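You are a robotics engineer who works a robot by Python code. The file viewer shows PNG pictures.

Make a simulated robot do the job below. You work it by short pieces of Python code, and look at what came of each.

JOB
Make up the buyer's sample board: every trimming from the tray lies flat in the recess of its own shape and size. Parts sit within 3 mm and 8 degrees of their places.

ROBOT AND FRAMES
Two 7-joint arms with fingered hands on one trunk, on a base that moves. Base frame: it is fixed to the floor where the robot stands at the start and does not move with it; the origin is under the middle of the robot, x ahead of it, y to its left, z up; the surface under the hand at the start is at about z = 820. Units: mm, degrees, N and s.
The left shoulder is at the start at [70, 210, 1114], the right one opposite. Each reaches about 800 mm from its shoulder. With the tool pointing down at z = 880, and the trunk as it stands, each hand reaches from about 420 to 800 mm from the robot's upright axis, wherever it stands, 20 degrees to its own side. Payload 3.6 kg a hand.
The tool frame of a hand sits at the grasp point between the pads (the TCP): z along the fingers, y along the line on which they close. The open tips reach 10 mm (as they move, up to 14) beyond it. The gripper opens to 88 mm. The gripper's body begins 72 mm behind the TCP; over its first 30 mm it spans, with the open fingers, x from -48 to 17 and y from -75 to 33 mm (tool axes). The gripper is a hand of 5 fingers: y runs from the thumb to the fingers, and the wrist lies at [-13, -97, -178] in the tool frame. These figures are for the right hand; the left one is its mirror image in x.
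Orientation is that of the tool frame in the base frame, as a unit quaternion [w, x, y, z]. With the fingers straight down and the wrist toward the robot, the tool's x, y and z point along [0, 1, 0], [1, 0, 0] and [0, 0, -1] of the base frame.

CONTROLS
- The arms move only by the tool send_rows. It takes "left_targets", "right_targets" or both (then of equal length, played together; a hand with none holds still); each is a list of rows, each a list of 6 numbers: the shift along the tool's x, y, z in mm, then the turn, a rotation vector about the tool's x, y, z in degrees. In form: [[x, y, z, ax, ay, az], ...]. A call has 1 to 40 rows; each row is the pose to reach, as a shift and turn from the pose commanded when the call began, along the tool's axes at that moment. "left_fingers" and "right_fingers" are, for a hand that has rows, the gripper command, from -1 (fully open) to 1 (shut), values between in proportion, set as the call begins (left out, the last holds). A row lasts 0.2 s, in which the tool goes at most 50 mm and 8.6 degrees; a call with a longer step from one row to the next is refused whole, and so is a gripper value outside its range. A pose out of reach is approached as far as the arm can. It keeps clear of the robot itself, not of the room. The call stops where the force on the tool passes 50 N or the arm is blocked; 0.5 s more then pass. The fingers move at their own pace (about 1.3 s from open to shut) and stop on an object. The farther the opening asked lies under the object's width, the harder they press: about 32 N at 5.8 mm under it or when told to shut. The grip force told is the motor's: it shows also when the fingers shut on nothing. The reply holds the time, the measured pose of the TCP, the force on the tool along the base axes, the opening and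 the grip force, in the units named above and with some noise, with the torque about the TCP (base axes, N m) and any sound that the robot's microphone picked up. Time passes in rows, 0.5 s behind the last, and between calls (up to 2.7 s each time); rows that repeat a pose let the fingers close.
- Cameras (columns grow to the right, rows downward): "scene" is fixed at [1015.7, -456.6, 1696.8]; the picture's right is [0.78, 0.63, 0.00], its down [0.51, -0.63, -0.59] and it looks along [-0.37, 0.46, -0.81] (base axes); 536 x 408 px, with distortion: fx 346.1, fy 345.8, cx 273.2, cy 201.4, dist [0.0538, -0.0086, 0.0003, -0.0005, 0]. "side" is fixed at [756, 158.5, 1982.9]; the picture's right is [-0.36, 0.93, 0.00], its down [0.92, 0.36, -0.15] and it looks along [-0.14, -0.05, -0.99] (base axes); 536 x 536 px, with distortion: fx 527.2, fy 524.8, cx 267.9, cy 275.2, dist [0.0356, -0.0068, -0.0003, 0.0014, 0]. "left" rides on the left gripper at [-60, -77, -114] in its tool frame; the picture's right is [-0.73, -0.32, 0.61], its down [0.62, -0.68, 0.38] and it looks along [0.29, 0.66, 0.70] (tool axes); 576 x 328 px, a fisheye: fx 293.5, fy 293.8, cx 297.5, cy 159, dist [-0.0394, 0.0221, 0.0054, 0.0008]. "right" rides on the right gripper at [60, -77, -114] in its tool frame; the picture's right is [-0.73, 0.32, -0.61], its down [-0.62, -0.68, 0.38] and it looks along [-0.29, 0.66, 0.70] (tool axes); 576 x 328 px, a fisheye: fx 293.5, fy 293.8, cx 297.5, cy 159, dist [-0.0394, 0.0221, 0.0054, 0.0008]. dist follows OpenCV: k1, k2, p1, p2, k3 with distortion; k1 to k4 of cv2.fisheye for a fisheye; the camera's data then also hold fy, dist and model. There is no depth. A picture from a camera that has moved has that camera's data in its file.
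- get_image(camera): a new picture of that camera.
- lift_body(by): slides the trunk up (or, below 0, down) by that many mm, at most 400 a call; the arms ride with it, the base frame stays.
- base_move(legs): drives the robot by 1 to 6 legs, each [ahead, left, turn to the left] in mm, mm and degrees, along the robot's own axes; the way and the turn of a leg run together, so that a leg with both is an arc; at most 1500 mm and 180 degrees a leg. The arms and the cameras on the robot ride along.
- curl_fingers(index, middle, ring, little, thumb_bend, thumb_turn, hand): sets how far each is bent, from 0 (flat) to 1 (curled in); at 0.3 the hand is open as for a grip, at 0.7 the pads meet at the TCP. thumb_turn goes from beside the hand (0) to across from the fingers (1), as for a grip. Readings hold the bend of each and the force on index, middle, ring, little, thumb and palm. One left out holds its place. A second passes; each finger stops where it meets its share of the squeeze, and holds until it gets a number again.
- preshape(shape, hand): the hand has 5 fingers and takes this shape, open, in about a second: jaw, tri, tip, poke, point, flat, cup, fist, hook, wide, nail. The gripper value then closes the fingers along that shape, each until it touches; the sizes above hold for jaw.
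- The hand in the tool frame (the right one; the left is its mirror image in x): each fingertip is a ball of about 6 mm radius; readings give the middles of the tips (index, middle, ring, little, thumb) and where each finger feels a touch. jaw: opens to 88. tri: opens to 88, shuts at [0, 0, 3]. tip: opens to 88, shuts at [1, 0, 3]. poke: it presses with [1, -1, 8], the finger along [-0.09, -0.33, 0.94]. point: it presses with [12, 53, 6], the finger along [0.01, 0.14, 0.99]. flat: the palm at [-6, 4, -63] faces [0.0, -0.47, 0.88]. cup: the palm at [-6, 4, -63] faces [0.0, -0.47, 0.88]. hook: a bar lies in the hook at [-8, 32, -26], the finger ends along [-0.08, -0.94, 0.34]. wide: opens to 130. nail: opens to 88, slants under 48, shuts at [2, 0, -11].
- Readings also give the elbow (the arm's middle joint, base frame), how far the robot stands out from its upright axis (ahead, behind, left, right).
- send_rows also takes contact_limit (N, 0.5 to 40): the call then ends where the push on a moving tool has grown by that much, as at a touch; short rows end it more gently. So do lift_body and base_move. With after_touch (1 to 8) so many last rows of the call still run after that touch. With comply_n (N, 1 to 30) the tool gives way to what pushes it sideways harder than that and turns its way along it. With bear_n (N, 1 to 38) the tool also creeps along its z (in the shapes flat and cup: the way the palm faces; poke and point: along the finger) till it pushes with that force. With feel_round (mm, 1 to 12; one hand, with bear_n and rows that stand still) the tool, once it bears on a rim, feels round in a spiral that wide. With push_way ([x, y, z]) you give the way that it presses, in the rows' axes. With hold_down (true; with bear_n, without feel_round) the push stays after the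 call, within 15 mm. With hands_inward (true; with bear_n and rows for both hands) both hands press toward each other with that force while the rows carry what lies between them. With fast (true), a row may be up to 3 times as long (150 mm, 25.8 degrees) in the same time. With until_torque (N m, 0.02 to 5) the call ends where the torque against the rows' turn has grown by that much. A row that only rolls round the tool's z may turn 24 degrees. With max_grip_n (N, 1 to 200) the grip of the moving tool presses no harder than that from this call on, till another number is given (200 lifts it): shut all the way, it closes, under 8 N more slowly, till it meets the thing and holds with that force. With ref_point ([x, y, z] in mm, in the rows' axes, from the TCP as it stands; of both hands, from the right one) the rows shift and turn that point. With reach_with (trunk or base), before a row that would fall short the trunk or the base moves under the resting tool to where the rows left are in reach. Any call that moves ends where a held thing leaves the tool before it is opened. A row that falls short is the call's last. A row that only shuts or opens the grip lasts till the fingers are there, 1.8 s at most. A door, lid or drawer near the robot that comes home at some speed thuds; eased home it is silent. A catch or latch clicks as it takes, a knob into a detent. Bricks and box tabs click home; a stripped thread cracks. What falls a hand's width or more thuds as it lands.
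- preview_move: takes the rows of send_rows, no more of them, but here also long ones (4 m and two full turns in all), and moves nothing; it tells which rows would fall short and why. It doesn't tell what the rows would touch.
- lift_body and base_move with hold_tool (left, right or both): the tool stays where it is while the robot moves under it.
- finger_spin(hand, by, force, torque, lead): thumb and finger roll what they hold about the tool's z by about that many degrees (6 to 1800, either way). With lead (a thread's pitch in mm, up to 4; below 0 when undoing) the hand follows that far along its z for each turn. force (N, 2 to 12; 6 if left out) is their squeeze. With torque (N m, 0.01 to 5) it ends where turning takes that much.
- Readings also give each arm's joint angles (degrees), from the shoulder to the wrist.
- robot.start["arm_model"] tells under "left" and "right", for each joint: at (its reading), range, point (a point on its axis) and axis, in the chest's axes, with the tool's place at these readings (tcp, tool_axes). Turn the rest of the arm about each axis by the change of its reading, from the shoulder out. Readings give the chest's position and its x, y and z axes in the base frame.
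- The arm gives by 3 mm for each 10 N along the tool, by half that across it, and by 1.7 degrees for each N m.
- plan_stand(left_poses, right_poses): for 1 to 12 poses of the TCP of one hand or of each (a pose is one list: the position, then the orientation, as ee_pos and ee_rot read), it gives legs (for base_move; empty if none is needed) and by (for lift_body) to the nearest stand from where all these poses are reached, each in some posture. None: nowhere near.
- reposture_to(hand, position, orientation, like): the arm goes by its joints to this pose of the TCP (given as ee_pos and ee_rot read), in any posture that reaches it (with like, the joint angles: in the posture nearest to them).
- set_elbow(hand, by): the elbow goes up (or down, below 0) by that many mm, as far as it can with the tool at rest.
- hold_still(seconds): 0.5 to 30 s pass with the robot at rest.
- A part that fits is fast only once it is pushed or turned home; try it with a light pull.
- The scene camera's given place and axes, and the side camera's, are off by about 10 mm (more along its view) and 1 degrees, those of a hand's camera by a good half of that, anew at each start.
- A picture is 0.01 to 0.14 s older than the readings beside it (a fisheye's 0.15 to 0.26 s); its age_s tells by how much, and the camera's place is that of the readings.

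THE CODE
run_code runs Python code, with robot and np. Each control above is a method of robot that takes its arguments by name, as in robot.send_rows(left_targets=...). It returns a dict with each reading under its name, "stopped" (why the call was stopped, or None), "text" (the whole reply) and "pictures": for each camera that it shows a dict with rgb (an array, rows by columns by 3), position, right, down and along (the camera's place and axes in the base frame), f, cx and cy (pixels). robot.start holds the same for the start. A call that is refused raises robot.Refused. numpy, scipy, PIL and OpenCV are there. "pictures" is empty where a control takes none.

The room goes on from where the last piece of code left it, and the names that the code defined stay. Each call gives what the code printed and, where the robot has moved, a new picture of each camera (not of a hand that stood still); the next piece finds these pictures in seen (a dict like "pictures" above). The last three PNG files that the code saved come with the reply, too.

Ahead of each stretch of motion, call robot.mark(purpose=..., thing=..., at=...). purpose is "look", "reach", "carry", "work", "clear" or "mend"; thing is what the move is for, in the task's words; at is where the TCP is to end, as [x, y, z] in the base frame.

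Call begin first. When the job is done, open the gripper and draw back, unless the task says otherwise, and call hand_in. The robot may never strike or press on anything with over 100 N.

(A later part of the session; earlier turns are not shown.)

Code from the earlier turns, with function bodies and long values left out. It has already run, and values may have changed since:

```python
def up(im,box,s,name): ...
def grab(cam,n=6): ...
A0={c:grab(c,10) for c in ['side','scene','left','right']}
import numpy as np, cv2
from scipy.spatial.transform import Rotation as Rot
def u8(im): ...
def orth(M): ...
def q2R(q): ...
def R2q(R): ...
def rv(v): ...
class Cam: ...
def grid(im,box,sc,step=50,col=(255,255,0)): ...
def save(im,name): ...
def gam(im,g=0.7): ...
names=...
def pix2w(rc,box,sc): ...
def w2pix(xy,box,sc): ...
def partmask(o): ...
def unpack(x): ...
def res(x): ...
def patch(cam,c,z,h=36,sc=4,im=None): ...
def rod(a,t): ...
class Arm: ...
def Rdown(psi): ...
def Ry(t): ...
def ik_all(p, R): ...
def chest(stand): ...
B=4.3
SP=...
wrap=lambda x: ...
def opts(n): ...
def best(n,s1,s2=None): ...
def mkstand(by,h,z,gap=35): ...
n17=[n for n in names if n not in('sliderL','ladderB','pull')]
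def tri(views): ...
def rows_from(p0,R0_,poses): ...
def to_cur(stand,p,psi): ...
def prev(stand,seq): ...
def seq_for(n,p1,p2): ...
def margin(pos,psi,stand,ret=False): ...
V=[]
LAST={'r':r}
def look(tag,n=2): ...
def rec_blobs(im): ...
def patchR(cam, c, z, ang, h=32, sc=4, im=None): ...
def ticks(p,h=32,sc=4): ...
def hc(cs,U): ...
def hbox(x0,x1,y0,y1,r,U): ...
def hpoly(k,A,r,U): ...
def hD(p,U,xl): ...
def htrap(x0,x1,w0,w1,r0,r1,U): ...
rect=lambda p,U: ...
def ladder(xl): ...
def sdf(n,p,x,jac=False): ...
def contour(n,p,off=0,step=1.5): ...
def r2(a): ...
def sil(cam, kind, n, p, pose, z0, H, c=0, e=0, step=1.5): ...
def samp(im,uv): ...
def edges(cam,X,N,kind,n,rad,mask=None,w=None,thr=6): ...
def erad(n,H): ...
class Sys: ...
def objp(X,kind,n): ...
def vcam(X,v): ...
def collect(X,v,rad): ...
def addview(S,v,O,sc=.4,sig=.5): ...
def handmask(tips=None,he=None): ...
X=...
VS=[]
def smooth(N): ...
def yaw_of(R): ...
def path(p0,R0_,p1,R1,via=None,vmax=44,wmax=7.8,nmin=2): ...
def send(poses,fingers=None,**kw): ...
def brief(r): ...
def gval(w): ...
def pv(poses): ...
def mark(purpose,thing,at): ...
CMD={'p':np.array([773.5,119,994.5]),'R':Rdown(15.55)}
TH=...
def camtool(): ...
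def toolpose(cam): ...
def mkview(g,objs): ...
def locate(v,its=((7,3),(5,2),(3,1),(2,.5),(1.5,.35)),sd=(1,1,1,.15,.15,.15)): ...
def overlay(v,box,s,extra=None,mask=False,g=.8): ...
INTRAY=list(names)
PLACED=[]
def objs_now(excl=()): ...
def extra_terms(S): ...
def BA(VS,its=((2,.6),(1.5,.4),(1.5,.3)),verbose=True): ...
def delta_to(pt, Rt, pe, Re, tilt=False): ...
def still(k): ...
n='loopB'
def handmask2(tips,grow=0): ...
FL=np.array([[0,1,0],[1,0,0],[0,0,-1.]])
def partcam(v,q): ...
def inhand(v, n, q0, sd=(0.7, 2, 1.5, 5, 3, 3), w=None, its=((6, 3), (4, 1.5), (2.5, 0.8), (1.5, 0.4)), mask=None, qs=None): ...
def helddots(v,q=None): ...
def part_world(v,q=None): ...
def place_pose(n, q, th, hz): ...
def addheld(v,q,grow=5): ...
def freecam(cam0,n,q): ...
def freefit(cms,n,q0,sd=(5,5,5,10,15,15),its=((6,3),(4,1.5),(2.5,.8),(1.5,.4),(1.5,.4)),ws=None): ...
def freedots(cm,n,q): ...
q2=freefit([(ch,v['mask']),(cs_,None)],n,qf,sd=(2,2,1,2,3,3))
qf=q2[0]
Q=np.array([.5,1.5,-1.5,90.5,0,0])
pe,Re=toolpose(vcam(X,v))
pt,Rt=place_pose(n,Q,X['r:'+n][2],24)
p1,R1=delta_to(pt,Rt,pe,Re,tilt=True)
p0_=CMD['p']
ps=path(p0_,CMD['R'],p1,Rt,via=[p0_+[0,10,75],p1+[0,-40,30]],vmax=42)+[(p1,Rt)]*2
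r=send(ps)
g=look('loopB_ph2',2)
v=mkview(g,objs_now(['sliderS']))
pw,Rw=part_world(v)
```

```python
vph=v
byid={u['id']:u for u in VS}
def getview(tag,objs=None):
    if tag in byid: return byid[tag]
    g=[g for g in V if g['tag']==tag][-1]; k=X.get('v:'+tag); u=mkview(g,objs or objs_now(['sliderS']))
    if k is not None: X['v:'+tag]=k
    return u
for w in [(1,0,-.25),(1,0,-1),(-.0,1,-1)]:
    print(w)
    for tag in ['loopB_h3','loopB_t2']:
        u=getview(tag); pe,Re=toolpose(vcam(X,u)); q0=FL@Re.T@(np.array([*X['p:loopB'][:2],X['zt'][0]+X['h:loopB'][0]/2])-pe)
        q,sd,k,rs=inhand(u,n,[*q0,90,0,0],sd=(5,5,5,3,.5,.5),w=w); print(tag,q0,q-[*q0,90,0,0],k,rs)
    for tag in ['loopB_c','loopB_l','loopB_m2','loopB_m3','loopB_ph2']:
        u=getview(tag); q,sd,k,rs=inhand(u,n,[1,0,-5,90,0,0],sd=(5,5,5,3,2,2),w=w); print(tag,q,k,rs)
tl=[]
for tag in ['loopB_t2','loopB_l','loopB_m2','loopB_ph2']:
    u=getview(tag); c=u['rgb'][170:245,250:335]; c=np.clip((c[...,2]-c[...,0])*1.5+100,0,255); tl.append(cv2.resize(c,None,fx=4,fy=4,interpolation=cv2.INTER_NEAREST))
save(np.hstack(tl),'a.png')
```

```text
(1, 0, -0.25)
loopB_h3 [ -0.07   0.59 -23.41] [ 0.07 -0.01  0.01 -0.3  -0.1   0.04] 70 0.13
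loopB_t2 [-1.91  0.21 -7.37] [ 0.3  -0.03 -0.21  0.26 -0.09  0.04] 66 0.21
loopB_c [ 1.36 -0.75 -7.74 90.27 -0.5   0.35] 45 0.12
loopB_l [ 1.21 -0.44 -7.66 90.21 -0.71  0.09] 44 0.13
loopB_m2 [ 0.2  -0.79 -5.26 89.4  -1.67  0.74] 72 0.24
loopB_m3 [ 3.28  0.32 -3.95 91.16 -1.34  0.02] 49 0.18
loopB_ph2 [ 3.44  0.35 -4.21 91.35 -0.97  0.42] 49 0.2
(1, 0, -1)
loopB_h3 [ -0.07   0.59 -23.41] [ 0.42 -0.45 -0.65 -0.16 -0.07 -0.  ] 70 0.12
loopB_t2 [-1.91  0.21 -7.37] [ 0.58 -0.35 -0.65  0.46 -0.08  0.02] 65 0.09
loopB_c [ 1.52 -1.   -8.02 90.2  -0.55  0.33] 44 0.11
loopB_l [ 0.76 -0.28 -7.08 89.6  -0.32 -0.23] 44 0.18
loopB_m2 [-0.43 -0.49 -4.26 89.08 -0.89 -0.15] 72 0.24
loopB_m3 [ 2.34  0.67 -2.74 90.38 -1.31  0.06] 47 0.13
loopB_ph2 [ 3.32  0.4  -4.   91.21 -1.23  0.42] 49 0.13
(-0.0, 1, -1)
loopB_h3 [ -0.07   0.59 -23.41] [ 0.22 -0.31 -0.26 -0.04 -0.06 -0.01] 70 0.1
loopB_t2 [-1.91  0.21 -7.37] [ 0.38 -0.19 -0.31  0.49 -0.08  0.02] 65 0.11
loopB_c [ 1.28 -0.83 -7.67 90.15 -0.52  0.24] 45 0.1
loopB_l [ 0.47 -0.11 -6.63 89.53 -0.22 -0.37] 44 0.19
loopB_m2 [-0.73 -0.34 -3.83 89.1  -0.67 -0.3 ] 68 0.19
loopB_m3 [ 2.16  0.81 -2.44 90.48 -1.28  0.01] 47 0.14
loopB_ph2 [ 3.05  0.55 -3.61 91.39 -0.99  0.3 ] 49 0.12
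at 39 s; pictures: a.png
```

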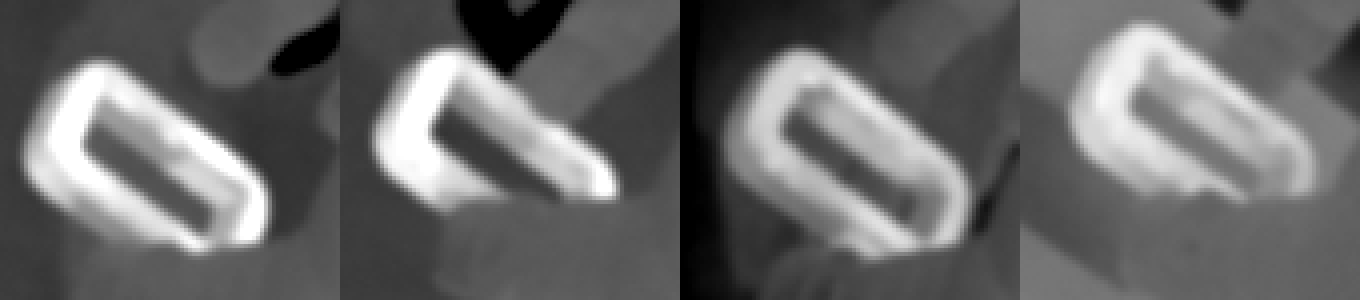

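```python
v=vph; Q=np.array([2.9,.6,-3.4,91,0,0])
pe,Re=toolpose(vcam(X,v)); print(pe,Rot.from_matrix(Rdown(yaw_of(Re)).T@Re).as_rotvec(degrees=True))
pt,Rt=place_pose(n,Q,X['r:'+n][2],5.0); p1,R1=delta_to(pt,Rt,pe,Re); print(p1-CMD['p'])
mark('carry',TH[n],pt)
r=send(path(CMD['p'],CMD['R'],p1,R1,vmax=10)+[(p1,R1)]*2); brief(r)
def over(tag,n,Q,w=None,sd=(1,1,1,2,2,2),grow=5):
    g=look(tag,2); v=mkview(g,objs_now(['sliderS'] if n=='loopB' else [])); v['held']=n
    addheld(v,Q,grow); l=locate(v,sd=(1.5,1.5,1.5,.15,.15,.15))
    q=inhand(v,n,Q,sd=sd,mask=v['hmask'],w=w,its=((3,1.5),(2.5,.8),(1.5,.4))); print('loc',l,X['v:'+v['id']]-X['he'],'inhand',q[0],q[2:])
    return v
def offs(v,Q):
    n=v['held']; pw,Rw=part_world(v,Q); th=np.degrees(np.arctan2(Rw[1,0],Rw[0,0])); sym=SP[n][2]
    return np.array([*(pw[:2]-X['r:'+n][:2]),pw[2]-X['h:'+n][0]/2-X['zb'][0],(th-X['r:'+n][2]+sym/2)%sym-sym/2])
v=over('loopB_p1',n,Q,w=(0,1,-1)); print(offs(v,Q),offs(v,v['q']),toolpose(vcam(X,v))[0])
save(overlay(v,(200,150,370,328),6,extra=[(helddots(v),(255,255,0))]),'a.png')
```

```text
[856.91 541.07 862.1 ] [-0.18  0.03 -0.  ]
[ -2.22   2.35 -15.99]
t 40.3 stop None pos [854.5, 545.2, 848.4] yaw 4.5 F [0.5, 1.1, 2.4] w 15.3 g 5.1 ff [6.2, 0.0, 0.1, 0.0, 5.0, 0.1] tips [0.2, 13.6, 2.6] [0.1, -13.0, 1.8] q [ 80.  26. -97.  58.  51. -65.  80.]
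    left_mean force : [-0.31, -0.12, 0.34]
    right_mean force : [-0.16, 0.02, 0.47]
    right_touch : [[1.7, 13.0, 4.5], None, None, None, [0.4, -8.8, 2.9]]
    right joints allow a turn about the tool's z of : [30.0, -80.0]
loc (193, np.float64(0.37)) [ 1.3   0.02  1.4   0.    0.03 -0.08] inhand [ 2.8   0.63 -3.37 91.3  -0.98  0.21] (48, np.float64(0.13))
[ 0.76 -0.26  5.6   0.13] [ 0.65 -0.24  5.63  0.43] [855.45 543.16 846.7 ]
at 40 s; pictures: scene, right, side, a.png
```

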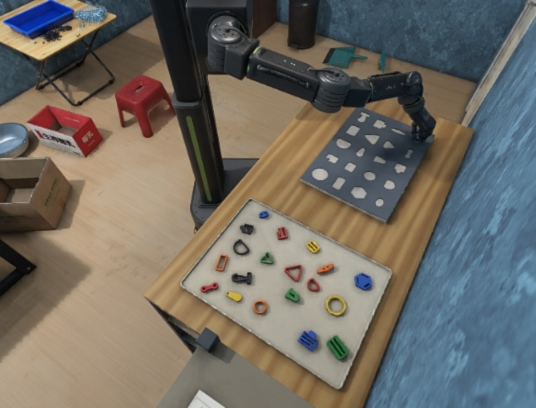

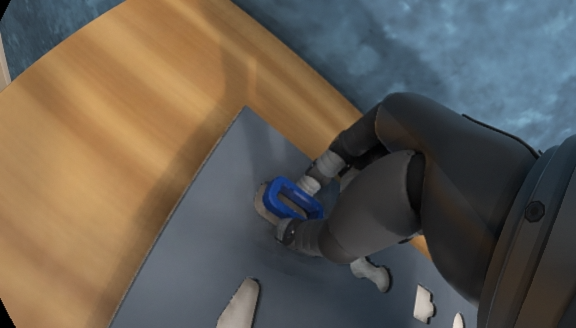

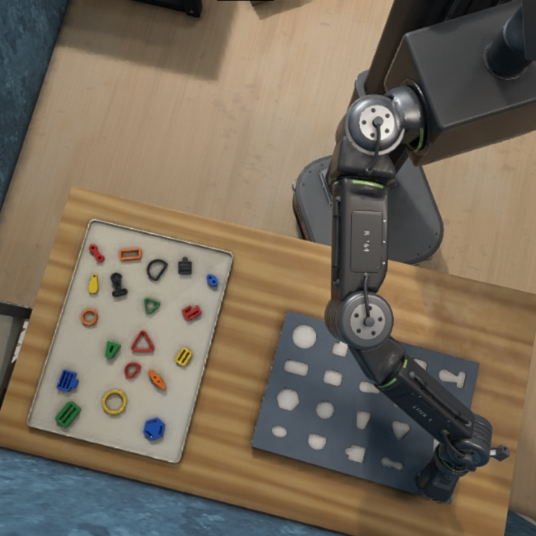

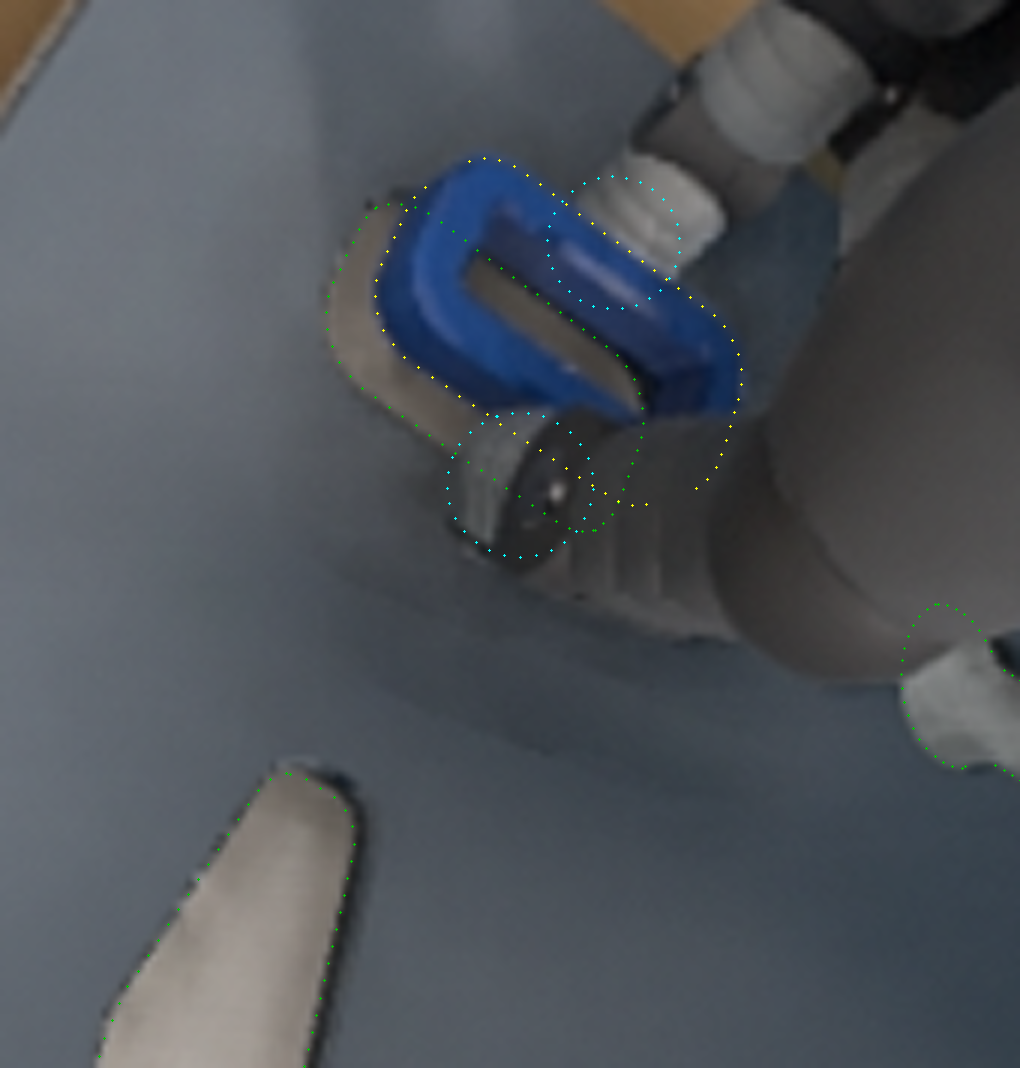

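```python
vp1=v
for u in (vph,vp1): u['objs']=[o for o in u['objs'] if o[0]=='r']; VS.append(u)
ud=getview('loopB_drop'); ud['objs']=objs_now(['sliderS']); VS.append(ud)
for tag in ('loopB_h3','loopB_t2'): byid[tag]['objs']=[o for o in byid[tag]['objs'] if o!=('p','sliderS')]
S=BA(VS)
print(X['s:loopB'],X['h:loopB'],X['r:loopB'])
for w in [(0,1,-1),(1,0,-1)]:
    print(inhand(vp1,n,Q,sd=(3,3,3,3,2,2),mask=vp1['hmask'],w=w,its=((3,1.5),(2.5,.8),(1.5,.4)))[0],offs(vp1,vp1['q']),toolpose(vcam(X,vp1))[0])
print([(u['id'],(X['v:'+u['id']]-X['he']).round(2)) for u in VS if u['cam']=='right'])
```

```text
[('loopB_h', 327, 0.25), ('loopB_h3', 303, 0.19), ('loopB_t2', 271, 0.23), ('loopB_ph2', 199, 0.16), ('loopB_p1', 196, 0.18), ('loopB_drop', 441, 0.14)]
he [-0.71  0.64 -0.25 -0.92  0.11  0.31] [0.4  0.51 1.18 0.08 0.08 0.08]; zb [834.2] [1.08]; D [2.28] [0.11]; zt [821.32] [1.08]; c [0.55] [0.1]; B [5.49] [0.14]; eb:right [-0.13] [0.04]; tips [ 0.5 -0.1 -1.6  0.9  0.8  0.8  1.1 -1.2]
[18.15 10.3   7.1 ] [7.19 0.8 ] [857.21 544.69  95.51]
[ 2.97  0.5  -3.63 91.44 -0.79  0.5 ] [ 0.67 -0.26  5.57  0.45] [854.96 543.69 846.99]
[ 3.25  0.36 -4.01 91.65 -0.62  0.58] [ 0.96 -0.38  5.19  0.67] [854.96 543.69 846.99]
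[('right0', array([-0.16,  0.33, -0.57,  0.05, -0.02,  0.19])), ('nail_open', array([ 0.37,  0.87, -1.46,  0.12, -0.1 , -0.03])), ('loopB_h', array([-0.2 ,  0.37, -0.95,  0.07,  0.03,  0.09])), ('loopB_h3', array([-0.08,  0.53,  0.02, -0.06, -0.01,  0.08])), ('loopB_t2', array([ 0.65, -0.06,  1.33, -0.05,  0.1 , -0.05])), ('loopB_ph2', array([-0.9 ,  1.04,  0.09, -0.03, -0.03, -0.08])), ('loopB_p1', array([ 0.95, -0.13,  0.73,  0.01,  0.03, -0.06])), ('loopB_drop', array([-1.05, -3.31,  0.43, -0.15, -0.03, -0.13]))]
at 40 s; pictures: none, as the robot has not moved
```

```python
p1=CMD['p']+[-.8,.3,0.2]
mark('carry',TH[n],toolpose(vcam(X,vp1))[0]+[-.8,.3,0.2])
r=send([(p1,CMD['R'])]*2); brief(r)
v=over('loopB_p2',n,vp1['q'],w=(0,1,-1)); print(offs(v,v['q']))
if np.abs(offs(v,v['q'])[:2]).max()<0.6:
    mark('clear',TH[n],p1+[0,0,20])
    r=send(still(1),gval(27)); brief(r)
    g=look('loopB_r',2); v2=mkview(g,objs_now(['sliderS','loopB'])); print(locate(v2))
    save(overlay(v2,(220,150,360,290),7),'a.png')
```

```text
t 41.1 stop None pos [853.5, 545.5, 848.5] yaw 4.5 F [0.1, -0.8, -0.6] w 15.3 g 5.0 ff [4.9, 0.0, 0.1, 0.1, 4.6, 0.0] tips [0.2, 13.6, 2.6] [0.1, -13.0, 1.8] q [ 81.  26. -97.  58.  51. -65.  80.]
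    right_touch : [[-0.1, 11.7, 3.5], None, None, None, [0.7, -8.5, 2.4]]
    right joints allow a turn about the tool's z of : [30.0, -80.0]
loc (196, np.float64(0.16)) [ 0.87  1.19  1.2   0.06 -0.05 -0.08] inhand [ 3.32  0.36 -3.89 91.49 -1.17  0.83] (49, np.float64(0.14))
[-0.46 -0.5   5.43  0.52]
t 42.7 stop None pos [853.4, 545.9, 848.6] yaw 4.5 F [0.3, 0.8, -0.5] w 26.1 g 0.1 ff [0.1, 0.1, 0.1, 0.0, 0.1, 0.0] tips [0.2, 18.8, 3.2] [-1.1, -19.7, 3.2] q [ 81.  26. -97.  58.  51. -65.  80.]
    left_mean force : [-0.13, -0.14, -0.19]
    right_mean force : [-0.1, -0.17, -0.08]
    right joints allow a turn about the tool's z of : [30.0, -80.0]
(181, np.float64(0.19))
at 43 s; pictures: scene, right, side, a.png
```

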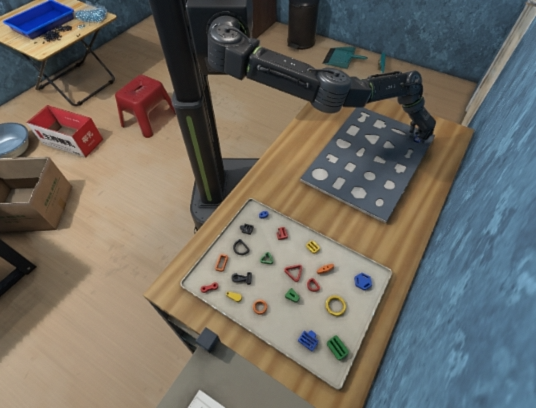

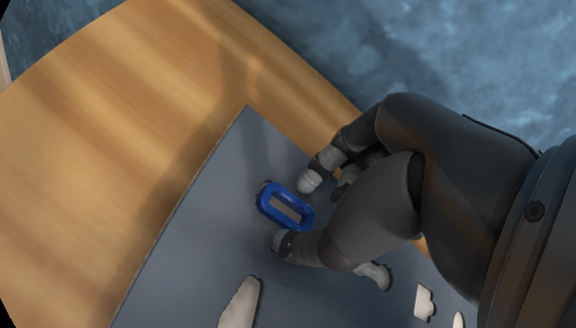

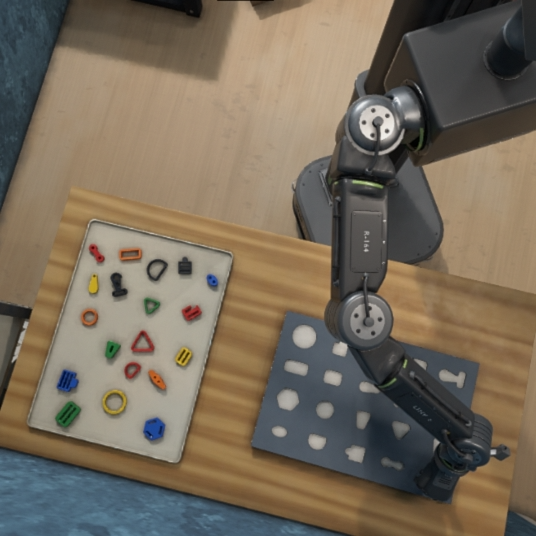

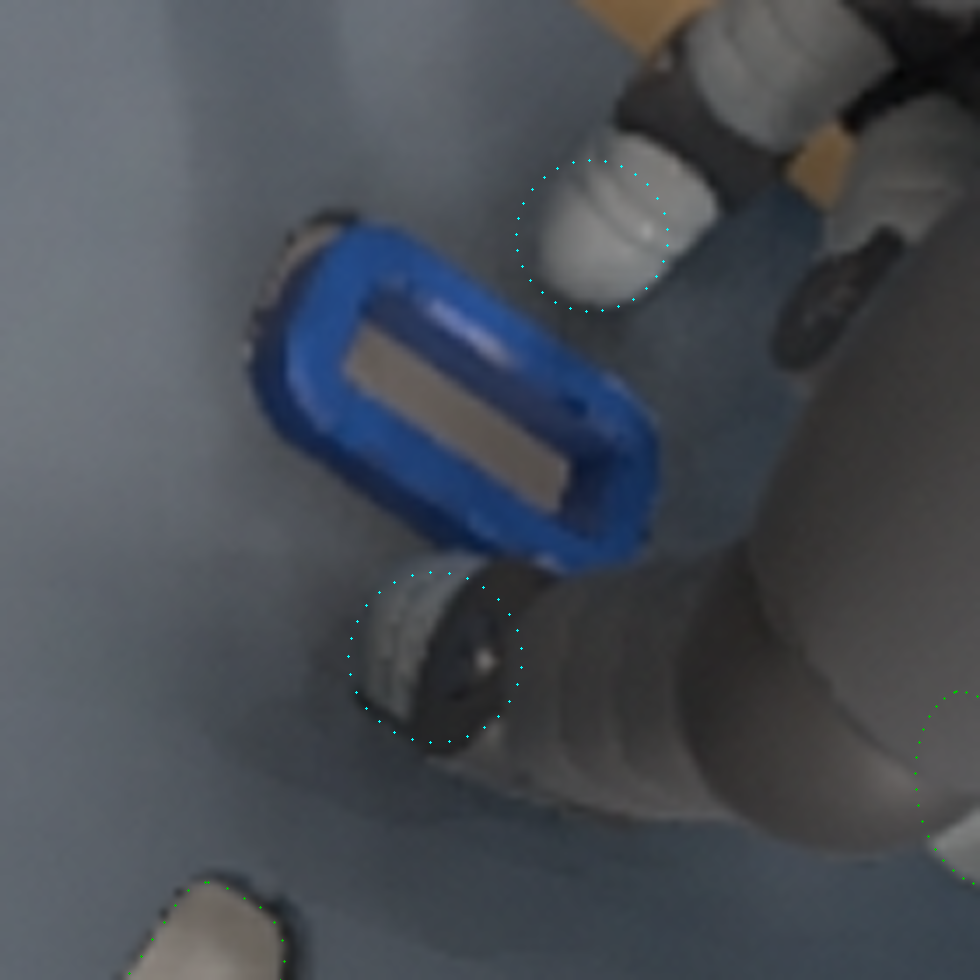

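```python
def seated_q(n,th=None): return np.array([*X['r:'+n][:2],X['zb'][0]-X['D'][0]+X['h:'+n][0]/2,X['r:'+n][2] if th is None else th,0,0])
def rimdots(cam,n,z=None):
    P,N=contour(n,X['s:'+n]); P=P@r2(X['r:'+n][2]).T+X['r:'+n][:2]; return cam.proj(np.c_[P,np.full(len(P),X['zb'][0] if z is None else z)])
g=look('loopB_r2',3); v2=mkview(g,objs_now(['sliderS','loopB'])); print(locate(v2))
ch=vcam(X,v2); q0=seated_q(n); qq=freefit([(ch,v2['mask'])],n,q0,sd=(3,3,3,5,8,8),ws=(0,1,-1)); print(qq[0]-q0,qq[1:])
save(np.hstack([overlay(v2,(245,170,325,245),9,extra=[(freedots(ch,n,q0),(255,255,0)),(rimdots(ch,n),(0,255,0))],g=.6),overlay(v2,(245,170,325,245),9,extra=[(freedots(ch,n,qq[0]),(255,0,0))],g=.6)]),'a.png')
```

```text
(182, np.float64(0.19))
[ 1.55 -2.79 -2.3   5.41  3.87  5.84] (array([1.02, 0.58, 1.54, 1.35, 1.05, 2.42]), 72, np.float64(0.26))
at 43 s; pictures: a.png
```

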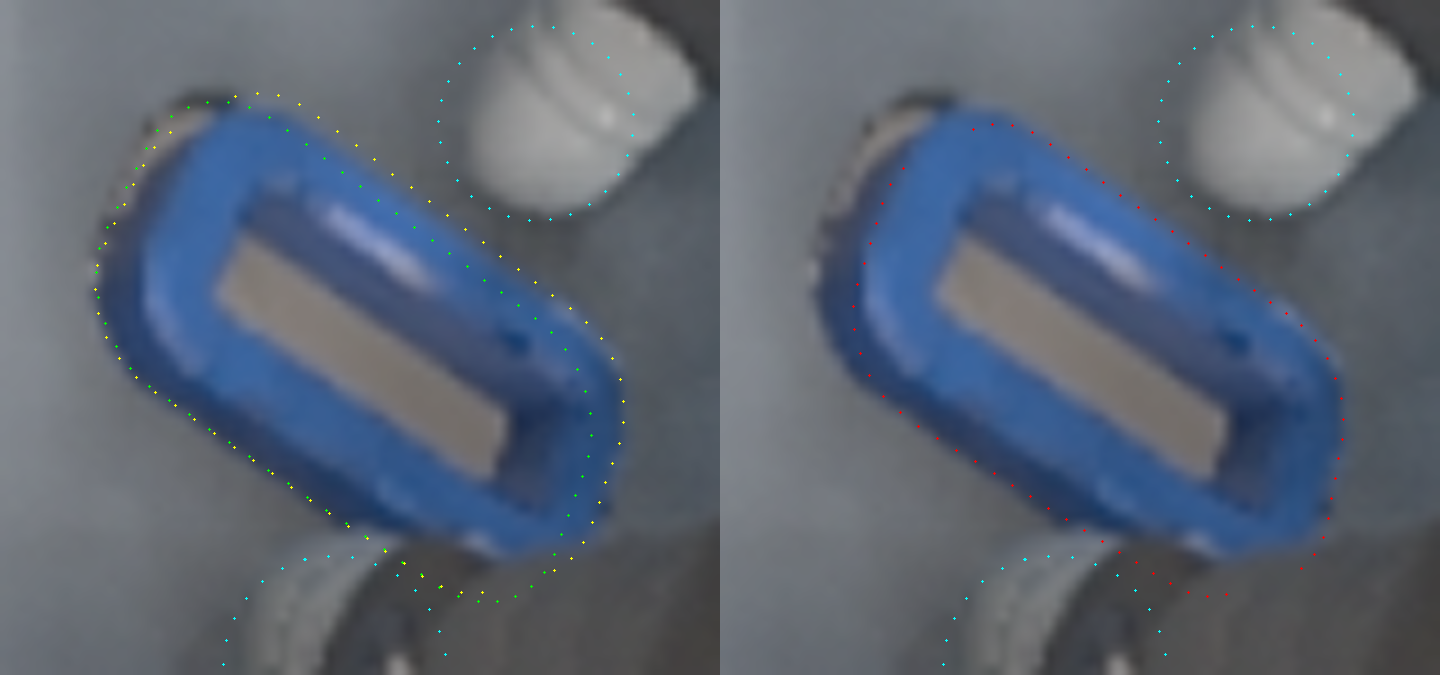

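```python
def topview(u,c,z,ang,h=24,sc=14):
    p=gam(patchR(vcam(X,u),c,z,ang,h,sc),.6).copy()
    for t in range(-20,21,5):
        for s_ in range(-20,21,5): cv2.circle(p,(int((t+h)*sc),int((s_+h)*sc)),1,(255,255,0),-1)
    return p
H=X['h:'+n][0]
a_=topview(byid['loopB_t2'],X['p:'+n][:2],X['zt'][0]+H,X['p:'+n][2]+180)
b_=topview(v2,X['r:'+n][:2],X['zb'][0]-X['D'][0]+H,X['r:'+n][2]+180)
save(np.hstack([a_,b_])[100:600],'a.png')
```

```text
at 43 s; pictures: a.png
```

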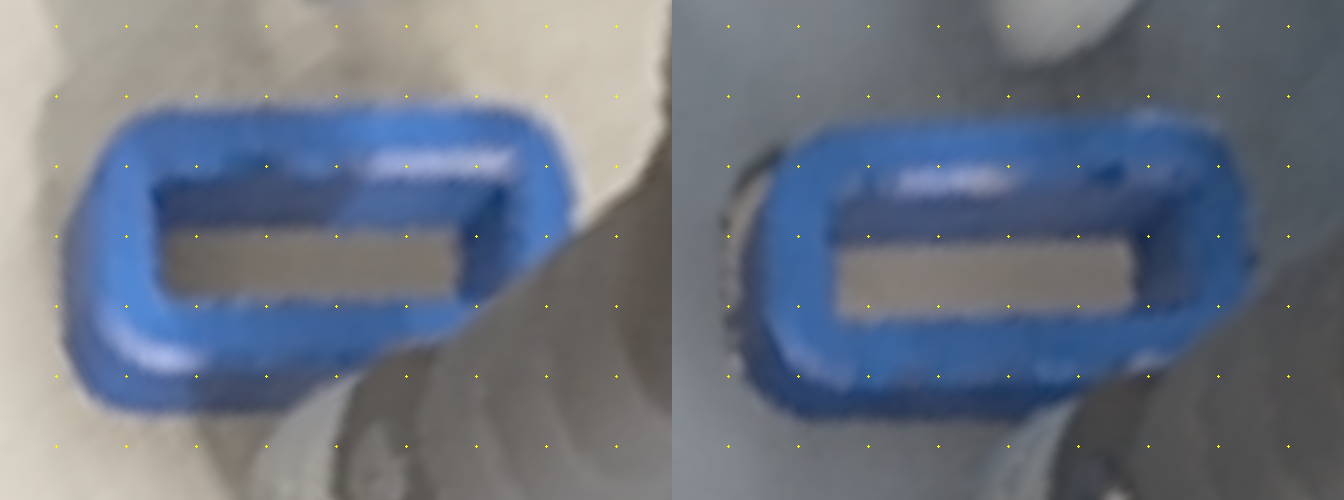

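```python
PLACED.append('loopB')
gs=grab('side',5); vs=dict(gs); vs.update(id='side1',cam='side',objs=[('p','sliderS')]); X['v:side1']=X['v:side0'].copy()
def refit_part(views,n,its=((3,1),(2,.5),(1.5,.3))):
    k='p:'+n; old=X[k].copy()
    for rad,sc_ in its:
        S=Sys(X,[k])
        for u in views:
            u2=dict(u); u2['objs']=[('p',n)]; addview(S,u2,collect(X,u2,rad),sc_)
        S.prior(k,old,[5,5,8]); S.solve()
    return X[k]-old
keep={n_:X['p:'+n_].copy() for n_ in names}
for n_ in INTRAY:
    d=refit_part([vs],n_); 
    if np.abs(d[:2]).max()>.35 or abs(d[2])>1.2: print(n_,d)
    X['p:'+n_]=keep[n_].copy()
for u in VS: u['objs']=[o for o in u['objs'] if o!=('p','sliderS') or u['id'] in ('side0','scene0','left0','right0','nail_open','loopB_h')]
cside=Cam(A0['side'],X['v:side0']); box=(540,1100,-360,100)
im=grid(cside.ortho(box,827,2),box,2)
save(im,'a.png')
for n_ in names: print('%8s'%n_,X['p:'+n_],X['h:'+n_],X['s:'+n_])
```

```text
hex [0.37 0.23 0.32]
ringL [ 0.72  0.32 -0.1 ]
triL [ 0.95  0.15 -0.09]
sliderS [1.66 0.3  2.21]
ghook [ 0.29 -0.07 -2.41]
pull [ 0.42  0.68 -0.58]
oval [ 0.04  0.19 -2.29]
     hex [976.71 -18.56   8.46] [6.87 0.81] [21.53  4.36]
   ringL [ 956.59 -117.6     0.1 ] [ 6.01 -0.18] [25.2]
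 sliderL [1013.19 -197.8   -17.15] [7.31 0.64] [24.73 16.78  7.47]
 ladderB [ 951.5  -225.97   93.  ] [8.1  0.76] [11.57 21.13  3.9  21.54 10.54  8.19]
  toggle [882.29 -51.62  62.59] [10.22  0.53] [25.4   4.12  9.    0.56  1.22]
      dS [ 881.22 -110.42 -113.77] [8.24 0.3 ] [14.93 18.24 18.23  6.82]
    trap [ 858.7  -166.58   -0.47] [11.13  0.82] [18.48 14.71  8.39  4.9   4.12]
    triL [ 821.98 -110.61   81.75] [8.74 0.26] [18.02  8.39]
 sliderS [817.22 -18.04 -11.54] [6.3  0.53] [18.28 13.86  7.28]
   ringS [ 811.37 -239.81   -0.2 ] [7.96 0.16] [18.23]
   loopB [766.92 -18.44 101.54] [7.19 0.8 ] [18.15 10.3   7.1 ]
   ghook [723.3  -38.71 -37.55] [7.2  0.92] [ 18.63  -6.7   -5.78 -15.15   3.69]
    triS [ 740.78 -126.59    1.54] [5.66 0.39] [14.14  8.04]
    snap [ 725.65 -211.13 -143.27] [7.74 0.75] [-10.8   16.97   6.3    5.5   28.85  12.04]
    pull [ 744.63 -260.05   16.37] [5.08 0.48] [19.45  5.81 10.62  5.15 10.41]
    bone [ 676.87 -283.02   56.4 ] [6.83 0.8 ] [23.59  9.69  6.2 ]
   rectO [ 652.72 -212.88  115.65] [6.93 0.13] [24.82 12.62  7.38]
      dL [ 662.08 -147.64 -101.9 ] [7.95 0.49] [20.28 24.82 25.22  6.17]
 ladderK [ 635.41  -90.18 -158.35] [8.07 0.84] [12.34 15.2   3.69 22.13  7.67  7.36]
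    oval [642.35 -22.88  62.92] [9.74 0.78] [15.51 10.61]
at 43 s; pictures: a.png
```

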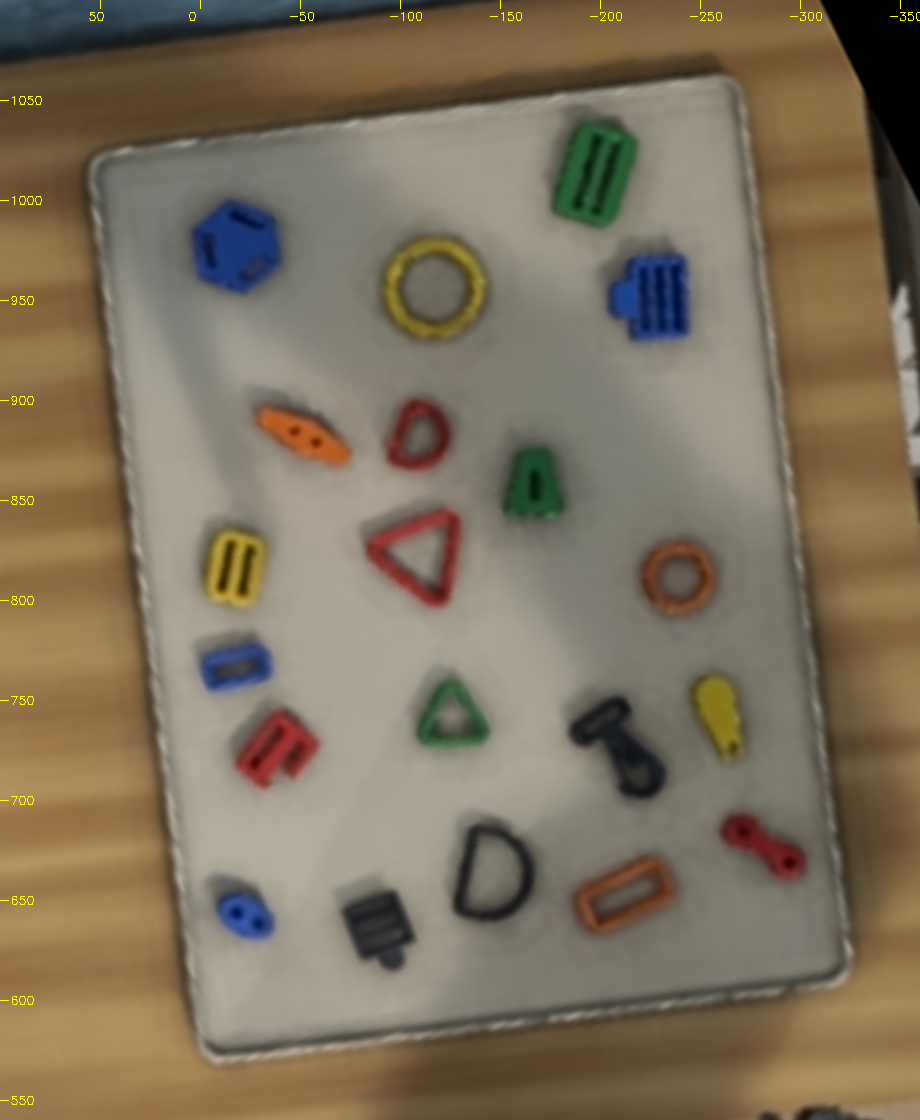

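```python
INTRAY=[n_ for n_ in names if n_!='loopB']
oldS=X['p:sliderS'].copy()
for u in VS: u['objs']=[o for o in u['objs'] if o!=('p','sliderS')]
refit_part([vs,getview('loopB_drop')],'sliderS'); print(oldS,X['p:sliderS'])
TRAY=np.array([(1026,57),(1066,-268),(608,-328),(568,-2.)])
def traydist(P):
    d=[]
    for i in range(4):
        a_,b_=TRAY[i],TRAY[(i+1)%4]; t=(b_-a_)/np.linalg.norm(b_-a_); nn=np.array([-t[1],t[0]]); 
        if nn@(TRAY.mean(0)-a_)<0: nn=-nn
        d.append((P-a_)@nn-4)
    return np.min(d,0)
CL=1.2
def com(n):
    g_=np.stack(np.meshgrid(np.arange(-30,32,1.),np.arange(-30,30,1.)),-1).reshape(-1,2); return g_[sdf(n,X['s:'+n],g_)[0]<-X['h:'+n][1]].mean(0)
def chord(n,al,s=None):
    d=np.array([np.cos(np.radians(al)),np.sin(np.radians(al))]); pp_=np.array([-d[1],d[0]]); c=com(n) if s is None else np.array(s,float)
    t=np.arange(-35,35,.1); f=sdf(n,X['s:'+n],c+t[:,None]*d)[0]+max(X['h:'+n][1],.5); i=np.where(f<0)[0]
    return c+d*(t[i[0]]+t[i[-1]])/2,t[i[-1]]-t[i[0]]
def foot(w):
    o=w/2+5; 
    A=[(y,x) for y in np.arange(-o-32,-o+.1,2) for x in (-10,0,10)]+[(y,x) for y in np.arange(o,o+19.1,2) for x in (-7,0,7)]
    return np.array(A)
def clear(c,psi,w,others,key):
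    P=c+foot(w)@r2(psi).T; o=[(traydist(P).min(),'rim')] if key=='p:' else [(99,'')]
    for m in others:
        ps_=X[key+m]
        if np.linalg.norm(ps_[:2]-c)<110: o.append((sdf(m,X['s:'+m],(P-ps_[:2])@r2(ps_[2]))[0].min(),m))
    return sorted(o)
STA=(161,291,38.6,1149)
for n_ in names: SP[n_]=(X['p:'+n_][2],X['r:'+n_][2]-X['B'][0]+B if False else SP[n_][1],SP[n_][2],SP[n_][3])
SP['trap']=(*SP['trap'][:3],[(0,0),(90,0)]); SP['ghook']=(*SP['ghook'][:3],[(90,0),(0,0)])
def options(n,st1=STA,st2=STA):
    t0=X['p:'+n][2]; t1=X['r:'+n][2]; sym=SP[n][2]; o=[]; c1={};c2={}
    for al,pen in SP[n][3]:
        cc,w=chord(n,al)
        for fl in (0,180):
            p1=wrap(t0+al+fl); m1=margin([*X['p:'+n][:2],835],p1,st1)
            if m1<4 or not -100<p1<130: continue
            for k in range(360//sym):
                p2=wrap(t1+k*sym+al+fl)
                if not(-100<p2<150 and abs(p2-p1)<150): continue
                if round(p2) not in c2: c2[round(p2)]=margin([*X['r:'+n][:2],845],p2,st2)
                m2=c2[round(p2)]
                if m2<4: continue
                o.append(dict(al=al+fl,w=w,cc=cc,p1=p1,p2=p2,th=t1+k*sym,m=min(m1,m2),c1=X['p:'+n][:2]+r2(t0)@cc,c2=X['r:'+n][:2]+r2(t1+k*sym)@cc))
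    return o
for n_ in n17:
    if n_=='loopB': continue
    oo=options(n_)
    if n_.startswith('ring'): oo=[o for o in oo if abs(o['p2']-o['p1']-45)<8]
    for o in oo:
        a1=[(m,int(d)) for d,m in clear(o['c1'],o['p1'],o['w'],[m for m in INTRAY if m!=n_],'p:') if d<3]; a2=[(m,int(d)) for d,m in clear(o['c2'],o['p2'],o['w'],[m for m in names if m!=n_],'r:') if d<2]
        print('%8s al%4d w%3d psi %4d->%4d m%3d'%(n_,o['al'],o['w'],o['p1'],o['p2'],o['m']),'tray',a1,'board',a2)
```

```text
[817.22 -18.04 -11.54] [818.18 -18.36  -9.7 ]
     hex al 330 w 41 psi  -21->   5 m 25 tray [] board [('rectO', -2)]
     hex al 330 w 41 psi  -21->  65 m 29 tray [] board []
     hex al 330 w 41 psi  -21-> 125 m  6 tray [] board []
   ringL al 315 w 49 psi  -44->   1 m  7 tray [] board []
   ringL al 330 w 49 psi  -29->  16 m  8 tray [] board []
   ringL al 345 w 49 psi  -14->  31 m  7 tray [('dS', -5)] board []
  toggle al 270 w 16 psi  -27->  95 m 35 tray [] board []
      dS al  90 w 35 psi  -23->  95 m 20 tray [('triL', -7)] board []
    trap al   0 w 33 psi    0->   5 m 20 tray [] board []
    triL al 300 w 44 psi   21->   5 m 14 tray [('triS', -2), ('dS', 2)] board [('sliderL', -8)]
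    triL al 300 w 44 psi   21-> 125 m 25 tray [('triS', -2), ('dS', 2)] board []
    triL al 240 w 44 psi  -38->  65 m 41 tray [] board []
 sliderS al   0 w 35 psi   -9->  95 m 36 tray [] board [('rectO', 0)]
   ringS al   0 w 35 psi    0->  46 m 24 tray [('pull', -2)] board []
   ringS al 270 w 35 psi  -90-> -43 m  5 tray [] board []
   ringS al 285 w 35 psi  -75-> -28 m  8 tray [] board []
   ringS al 300 w 35 psi  -60-> -13 m 11 tray [] board [('sliderS', -1)]
   ringS al 315 w 35 psi  -45->   1 m 18 tray [] board [('sliderS', -1)]
   ringS al 330 w 35 psi  -30->  16 m 27 tray [] board [('sliderS', -1)]
   ringS al 345 w 35 psi  -15->  31 m 27 tray [] board [('sliderS', 1)]
   ghook al   0 w 35 psi  -37->   5 m  7 tray [] board []
    triS al   0 w 33 psi    1->   5 m 18 tray [('dL', 1)] board [('triL', -8)]
    triS al   0 w 33 psi    1-> 125 m 14 tray [('dL', 1)] board []
    triS al 300 w 33 psi  -58->  65 m 29 tray [] board []
    triS al 420 w 33 psi   61->  65 m 16 tray [] board []
    snap al  90 w 15 psi  -53->   5 m 12 tray [] board []
    bone al 270 w 10 psi  -33->   5 m 21 tray [] board []
      dL al 180 w 36 psi   78->  95 m 10 tray [('rectO', -10)] board []
      dL al  90 w 47 psi  -11->   5 m  5 tray [] board []
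 ladderK al  90 w 28 psi  -68->   5 m 18 tray [('dL', 0)] board [('trap', -1)]
 ladderK al 180 w 37 psi   21->  95 m 11 tray [('rim', -6)] board []
    oval al 270 w 19 psi  -27->   5 m 11 tray [('rim', -8)] board [('hex', 0)]
at 43 s; pictures: none, as the robot has not moved
```

```python
SP['oval']=(*SP['oval'][:3],[(90,0),(0,0)])
for n_,al in [('rectO',-90),('ghook',90),('trap',90),('trap',-90),('oval',0),('sliderS',90),('sliderS',-90),('dS',0),('dS',180)]:
    p1=wrap(X['p:'+n_][2]+al); p2=wrap(X['r:'+n_][2]+al)
    print(n_,round(p1),round(p2),[round(margin([*X['p:'+n_][:2],z],p1,STA)) for z in (820,835,850)],[[round(margin([*X['r:'+n_][:2],z],p2+k,STA)) for z in (830,845,860)] for k in (0,180)],chord(n_,al))
```

```text
rectO 26 5 [14, 14, 13] [[-90, -90, 1], [-4, -5, -6]] (array([ 0., -0.]), np.float64(24.200000000000344))
ghook 52 95 [27, 27, 26] [[21, 4, -90], [-8, -7, -7]] (array([ 1.15, -0.4 ]), np.float64(27.50000000000039))
trap 90 95 [-99, -99, -99] [[36, 35, 34], [-3, -4, -4]] (array([-0.83,  0.  ]), np.float64(22.60000000000032))
trap -90 -85 [16, 14, 10] [[-3, -4, -4], [36, 35, 34]] (array([-0.83, -0.  ]), np.float64(22.60000000000032))
oval 63 96 [19, 18, 18] [[14, 14, 14], [0, -1, -2]] (array([0., 0.]), np.float64(29.400000000000418))
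sliderS 80 -175 [-10, -9, 12] [[-3, -4, -5], [15, 14, 13]] (array([0., 0.]), np.float64(26.600000000000378))
sliderS -100 5 [-2, -6, -9] [[15, 14, 13], [-3, -4, -5]] (array([ 0., -0.]), np.float64(26.600000000000378))
dS -114 5 [-99, -99, -99] [[31, 30, 29], [-99, -99, -99]] (array([0.46, 0.  ]), np.float64(27.900000000000396))
dS 66 -175 [-99, -99, -99] [[-99, -99, -99], [31, 30, 29]] (array([ 0.46, -0.  ]), np.float64(27.900000000000396))
at 43 s; pictures: none, as the robot has not moved
```

```python
def handmask2(tips,grow=0):
    ct=camtool(); m=np.zeros((328,576),np.uint8); I=lambda u:(int(round(u[0])),int(round(u[1])))
    cv2.fillPoly(m,[np.array([(576,100),(420,85),(385,87),(362,110),(345,135),(338,160),(326,195),(328,215),(324,240),(324,268),(345,284),(425,240),(470,328),(576,328)])],1)
    cv2.fillPoly(m,[np.array([(0,0),(34,0),(0,55)]),np.array([(0,270),(0,328),(30,328)])],1)
    ui=ct.proj(tips[0]); ut=ct.proj(tips[4]); sl=np.clip((2.5-tips[4][2])/14.5,0,1)   # 0 upright, 1 slanted
    ip=ut+(1-sl)*np.array([9,3])+sl*np.array([-9,30])
    cv2.line(m,I(ui),(368,120),1,26+2*grow); cv2.line(m,I(ui),I(ui+[14,-24]),1,27+2*grow)
    cv2.line(m,I(ut),I(ip),1,32+2*grow); cv2.line(m,I(ip+[8,0]),(340,int(247+(ip[1]-243)*.6)),1,42+2*grow)
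    return m>0
def grasp_def(n,al,s=None,th=None,mrg=10):
    cc,w=chord(n,al,s); return dict(n=n,al=al,cc=cc,w=w,open=w+mrg,th=X['r:'+n][2] if th is None else th)
def pick_pose(G,mid,h):
    # tool pose with the tips' middle (tool frame: mid) h over the tray, over the pinch line's middle
    P=X['p:'+G['n']]; Rt=Rdown(P[2]+G['al']); c=P[:2]+r2(P[2])@G['cc']; return np.array([*c,X['zt'][0]+h])-Rt@mid,Rt
def cmdR(Rt): return Rt
mark('clear',TH['loopB'],CMD['p']+[0,0,30])
r=send(path(CMD['p'],CMD['R'],CMD['p']+[0,0,30],CMD['R'],vmax=15)); 
g=look('loopB_done',2)
r=robot.preshape(shape='nail',hand='right'); LAST['r']=r
n='ghook'; G=grasp_def(n,90,s=(3,0)); print(G)
pt,Rt=pick_pose(G,np.array([1,0,-11]),36)
p0_=CMD['p']; ps=path(p0_,CMD['R'],pt,Rt,via=[p0_+[0,-80,15],pt+[30,40,55]])+[(pt,Rt)]; print(pt,len(ps),pv(ps))
mark('reach',TH[n],pt)
r=send(ps,gval(G['open'])); brief(r)
g=look('ghook_h',2); v=mkview(g,objs_now()); print(locate(v,sd=(1.5,1.5,1.5,.15,.15,.15)),X['v:'+v['id']]-X['he'],toolpose(vcam(X,v))[0]-pt)
save(overlay(v,(170,100,400,328),4.5,mask=True),'a.png')
```

```text
{'n': 'ghook', 'al': 90, 'cc': array([ 3.  , -0.45]), 'w': np.float64(27.50000000000039), 'open': np.float64(37.50000000000039), 'th': np.float64(5.491693380393503)}
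[726.19 -41.51 846.32] 18 every row is in reach
t 49.5 stop None pos [726.3, -44.7, 845.7] yaw 52.6 F [-0.7, 0.1, 0.6] w 38.4 g 0.1 ff [0.0, 0.0, 0.0, 0.0, 0.0, 0.1] tips [0.6, 25.0, -11.5] [2.0, -24.7, -12.3] q [  98.  125. -114.   91.  119.  -50.  -64.]
    right joints allow a turn about the tool's z of : [30.0, -50.0]
(366, np.float64(0.52)) [ 0.59  2.92 -1.37  0.1  -0.03  0.04] [-1.22 -6.62 -1.1 ]
at 50 s; pictures: scene, right, side, a.png
```

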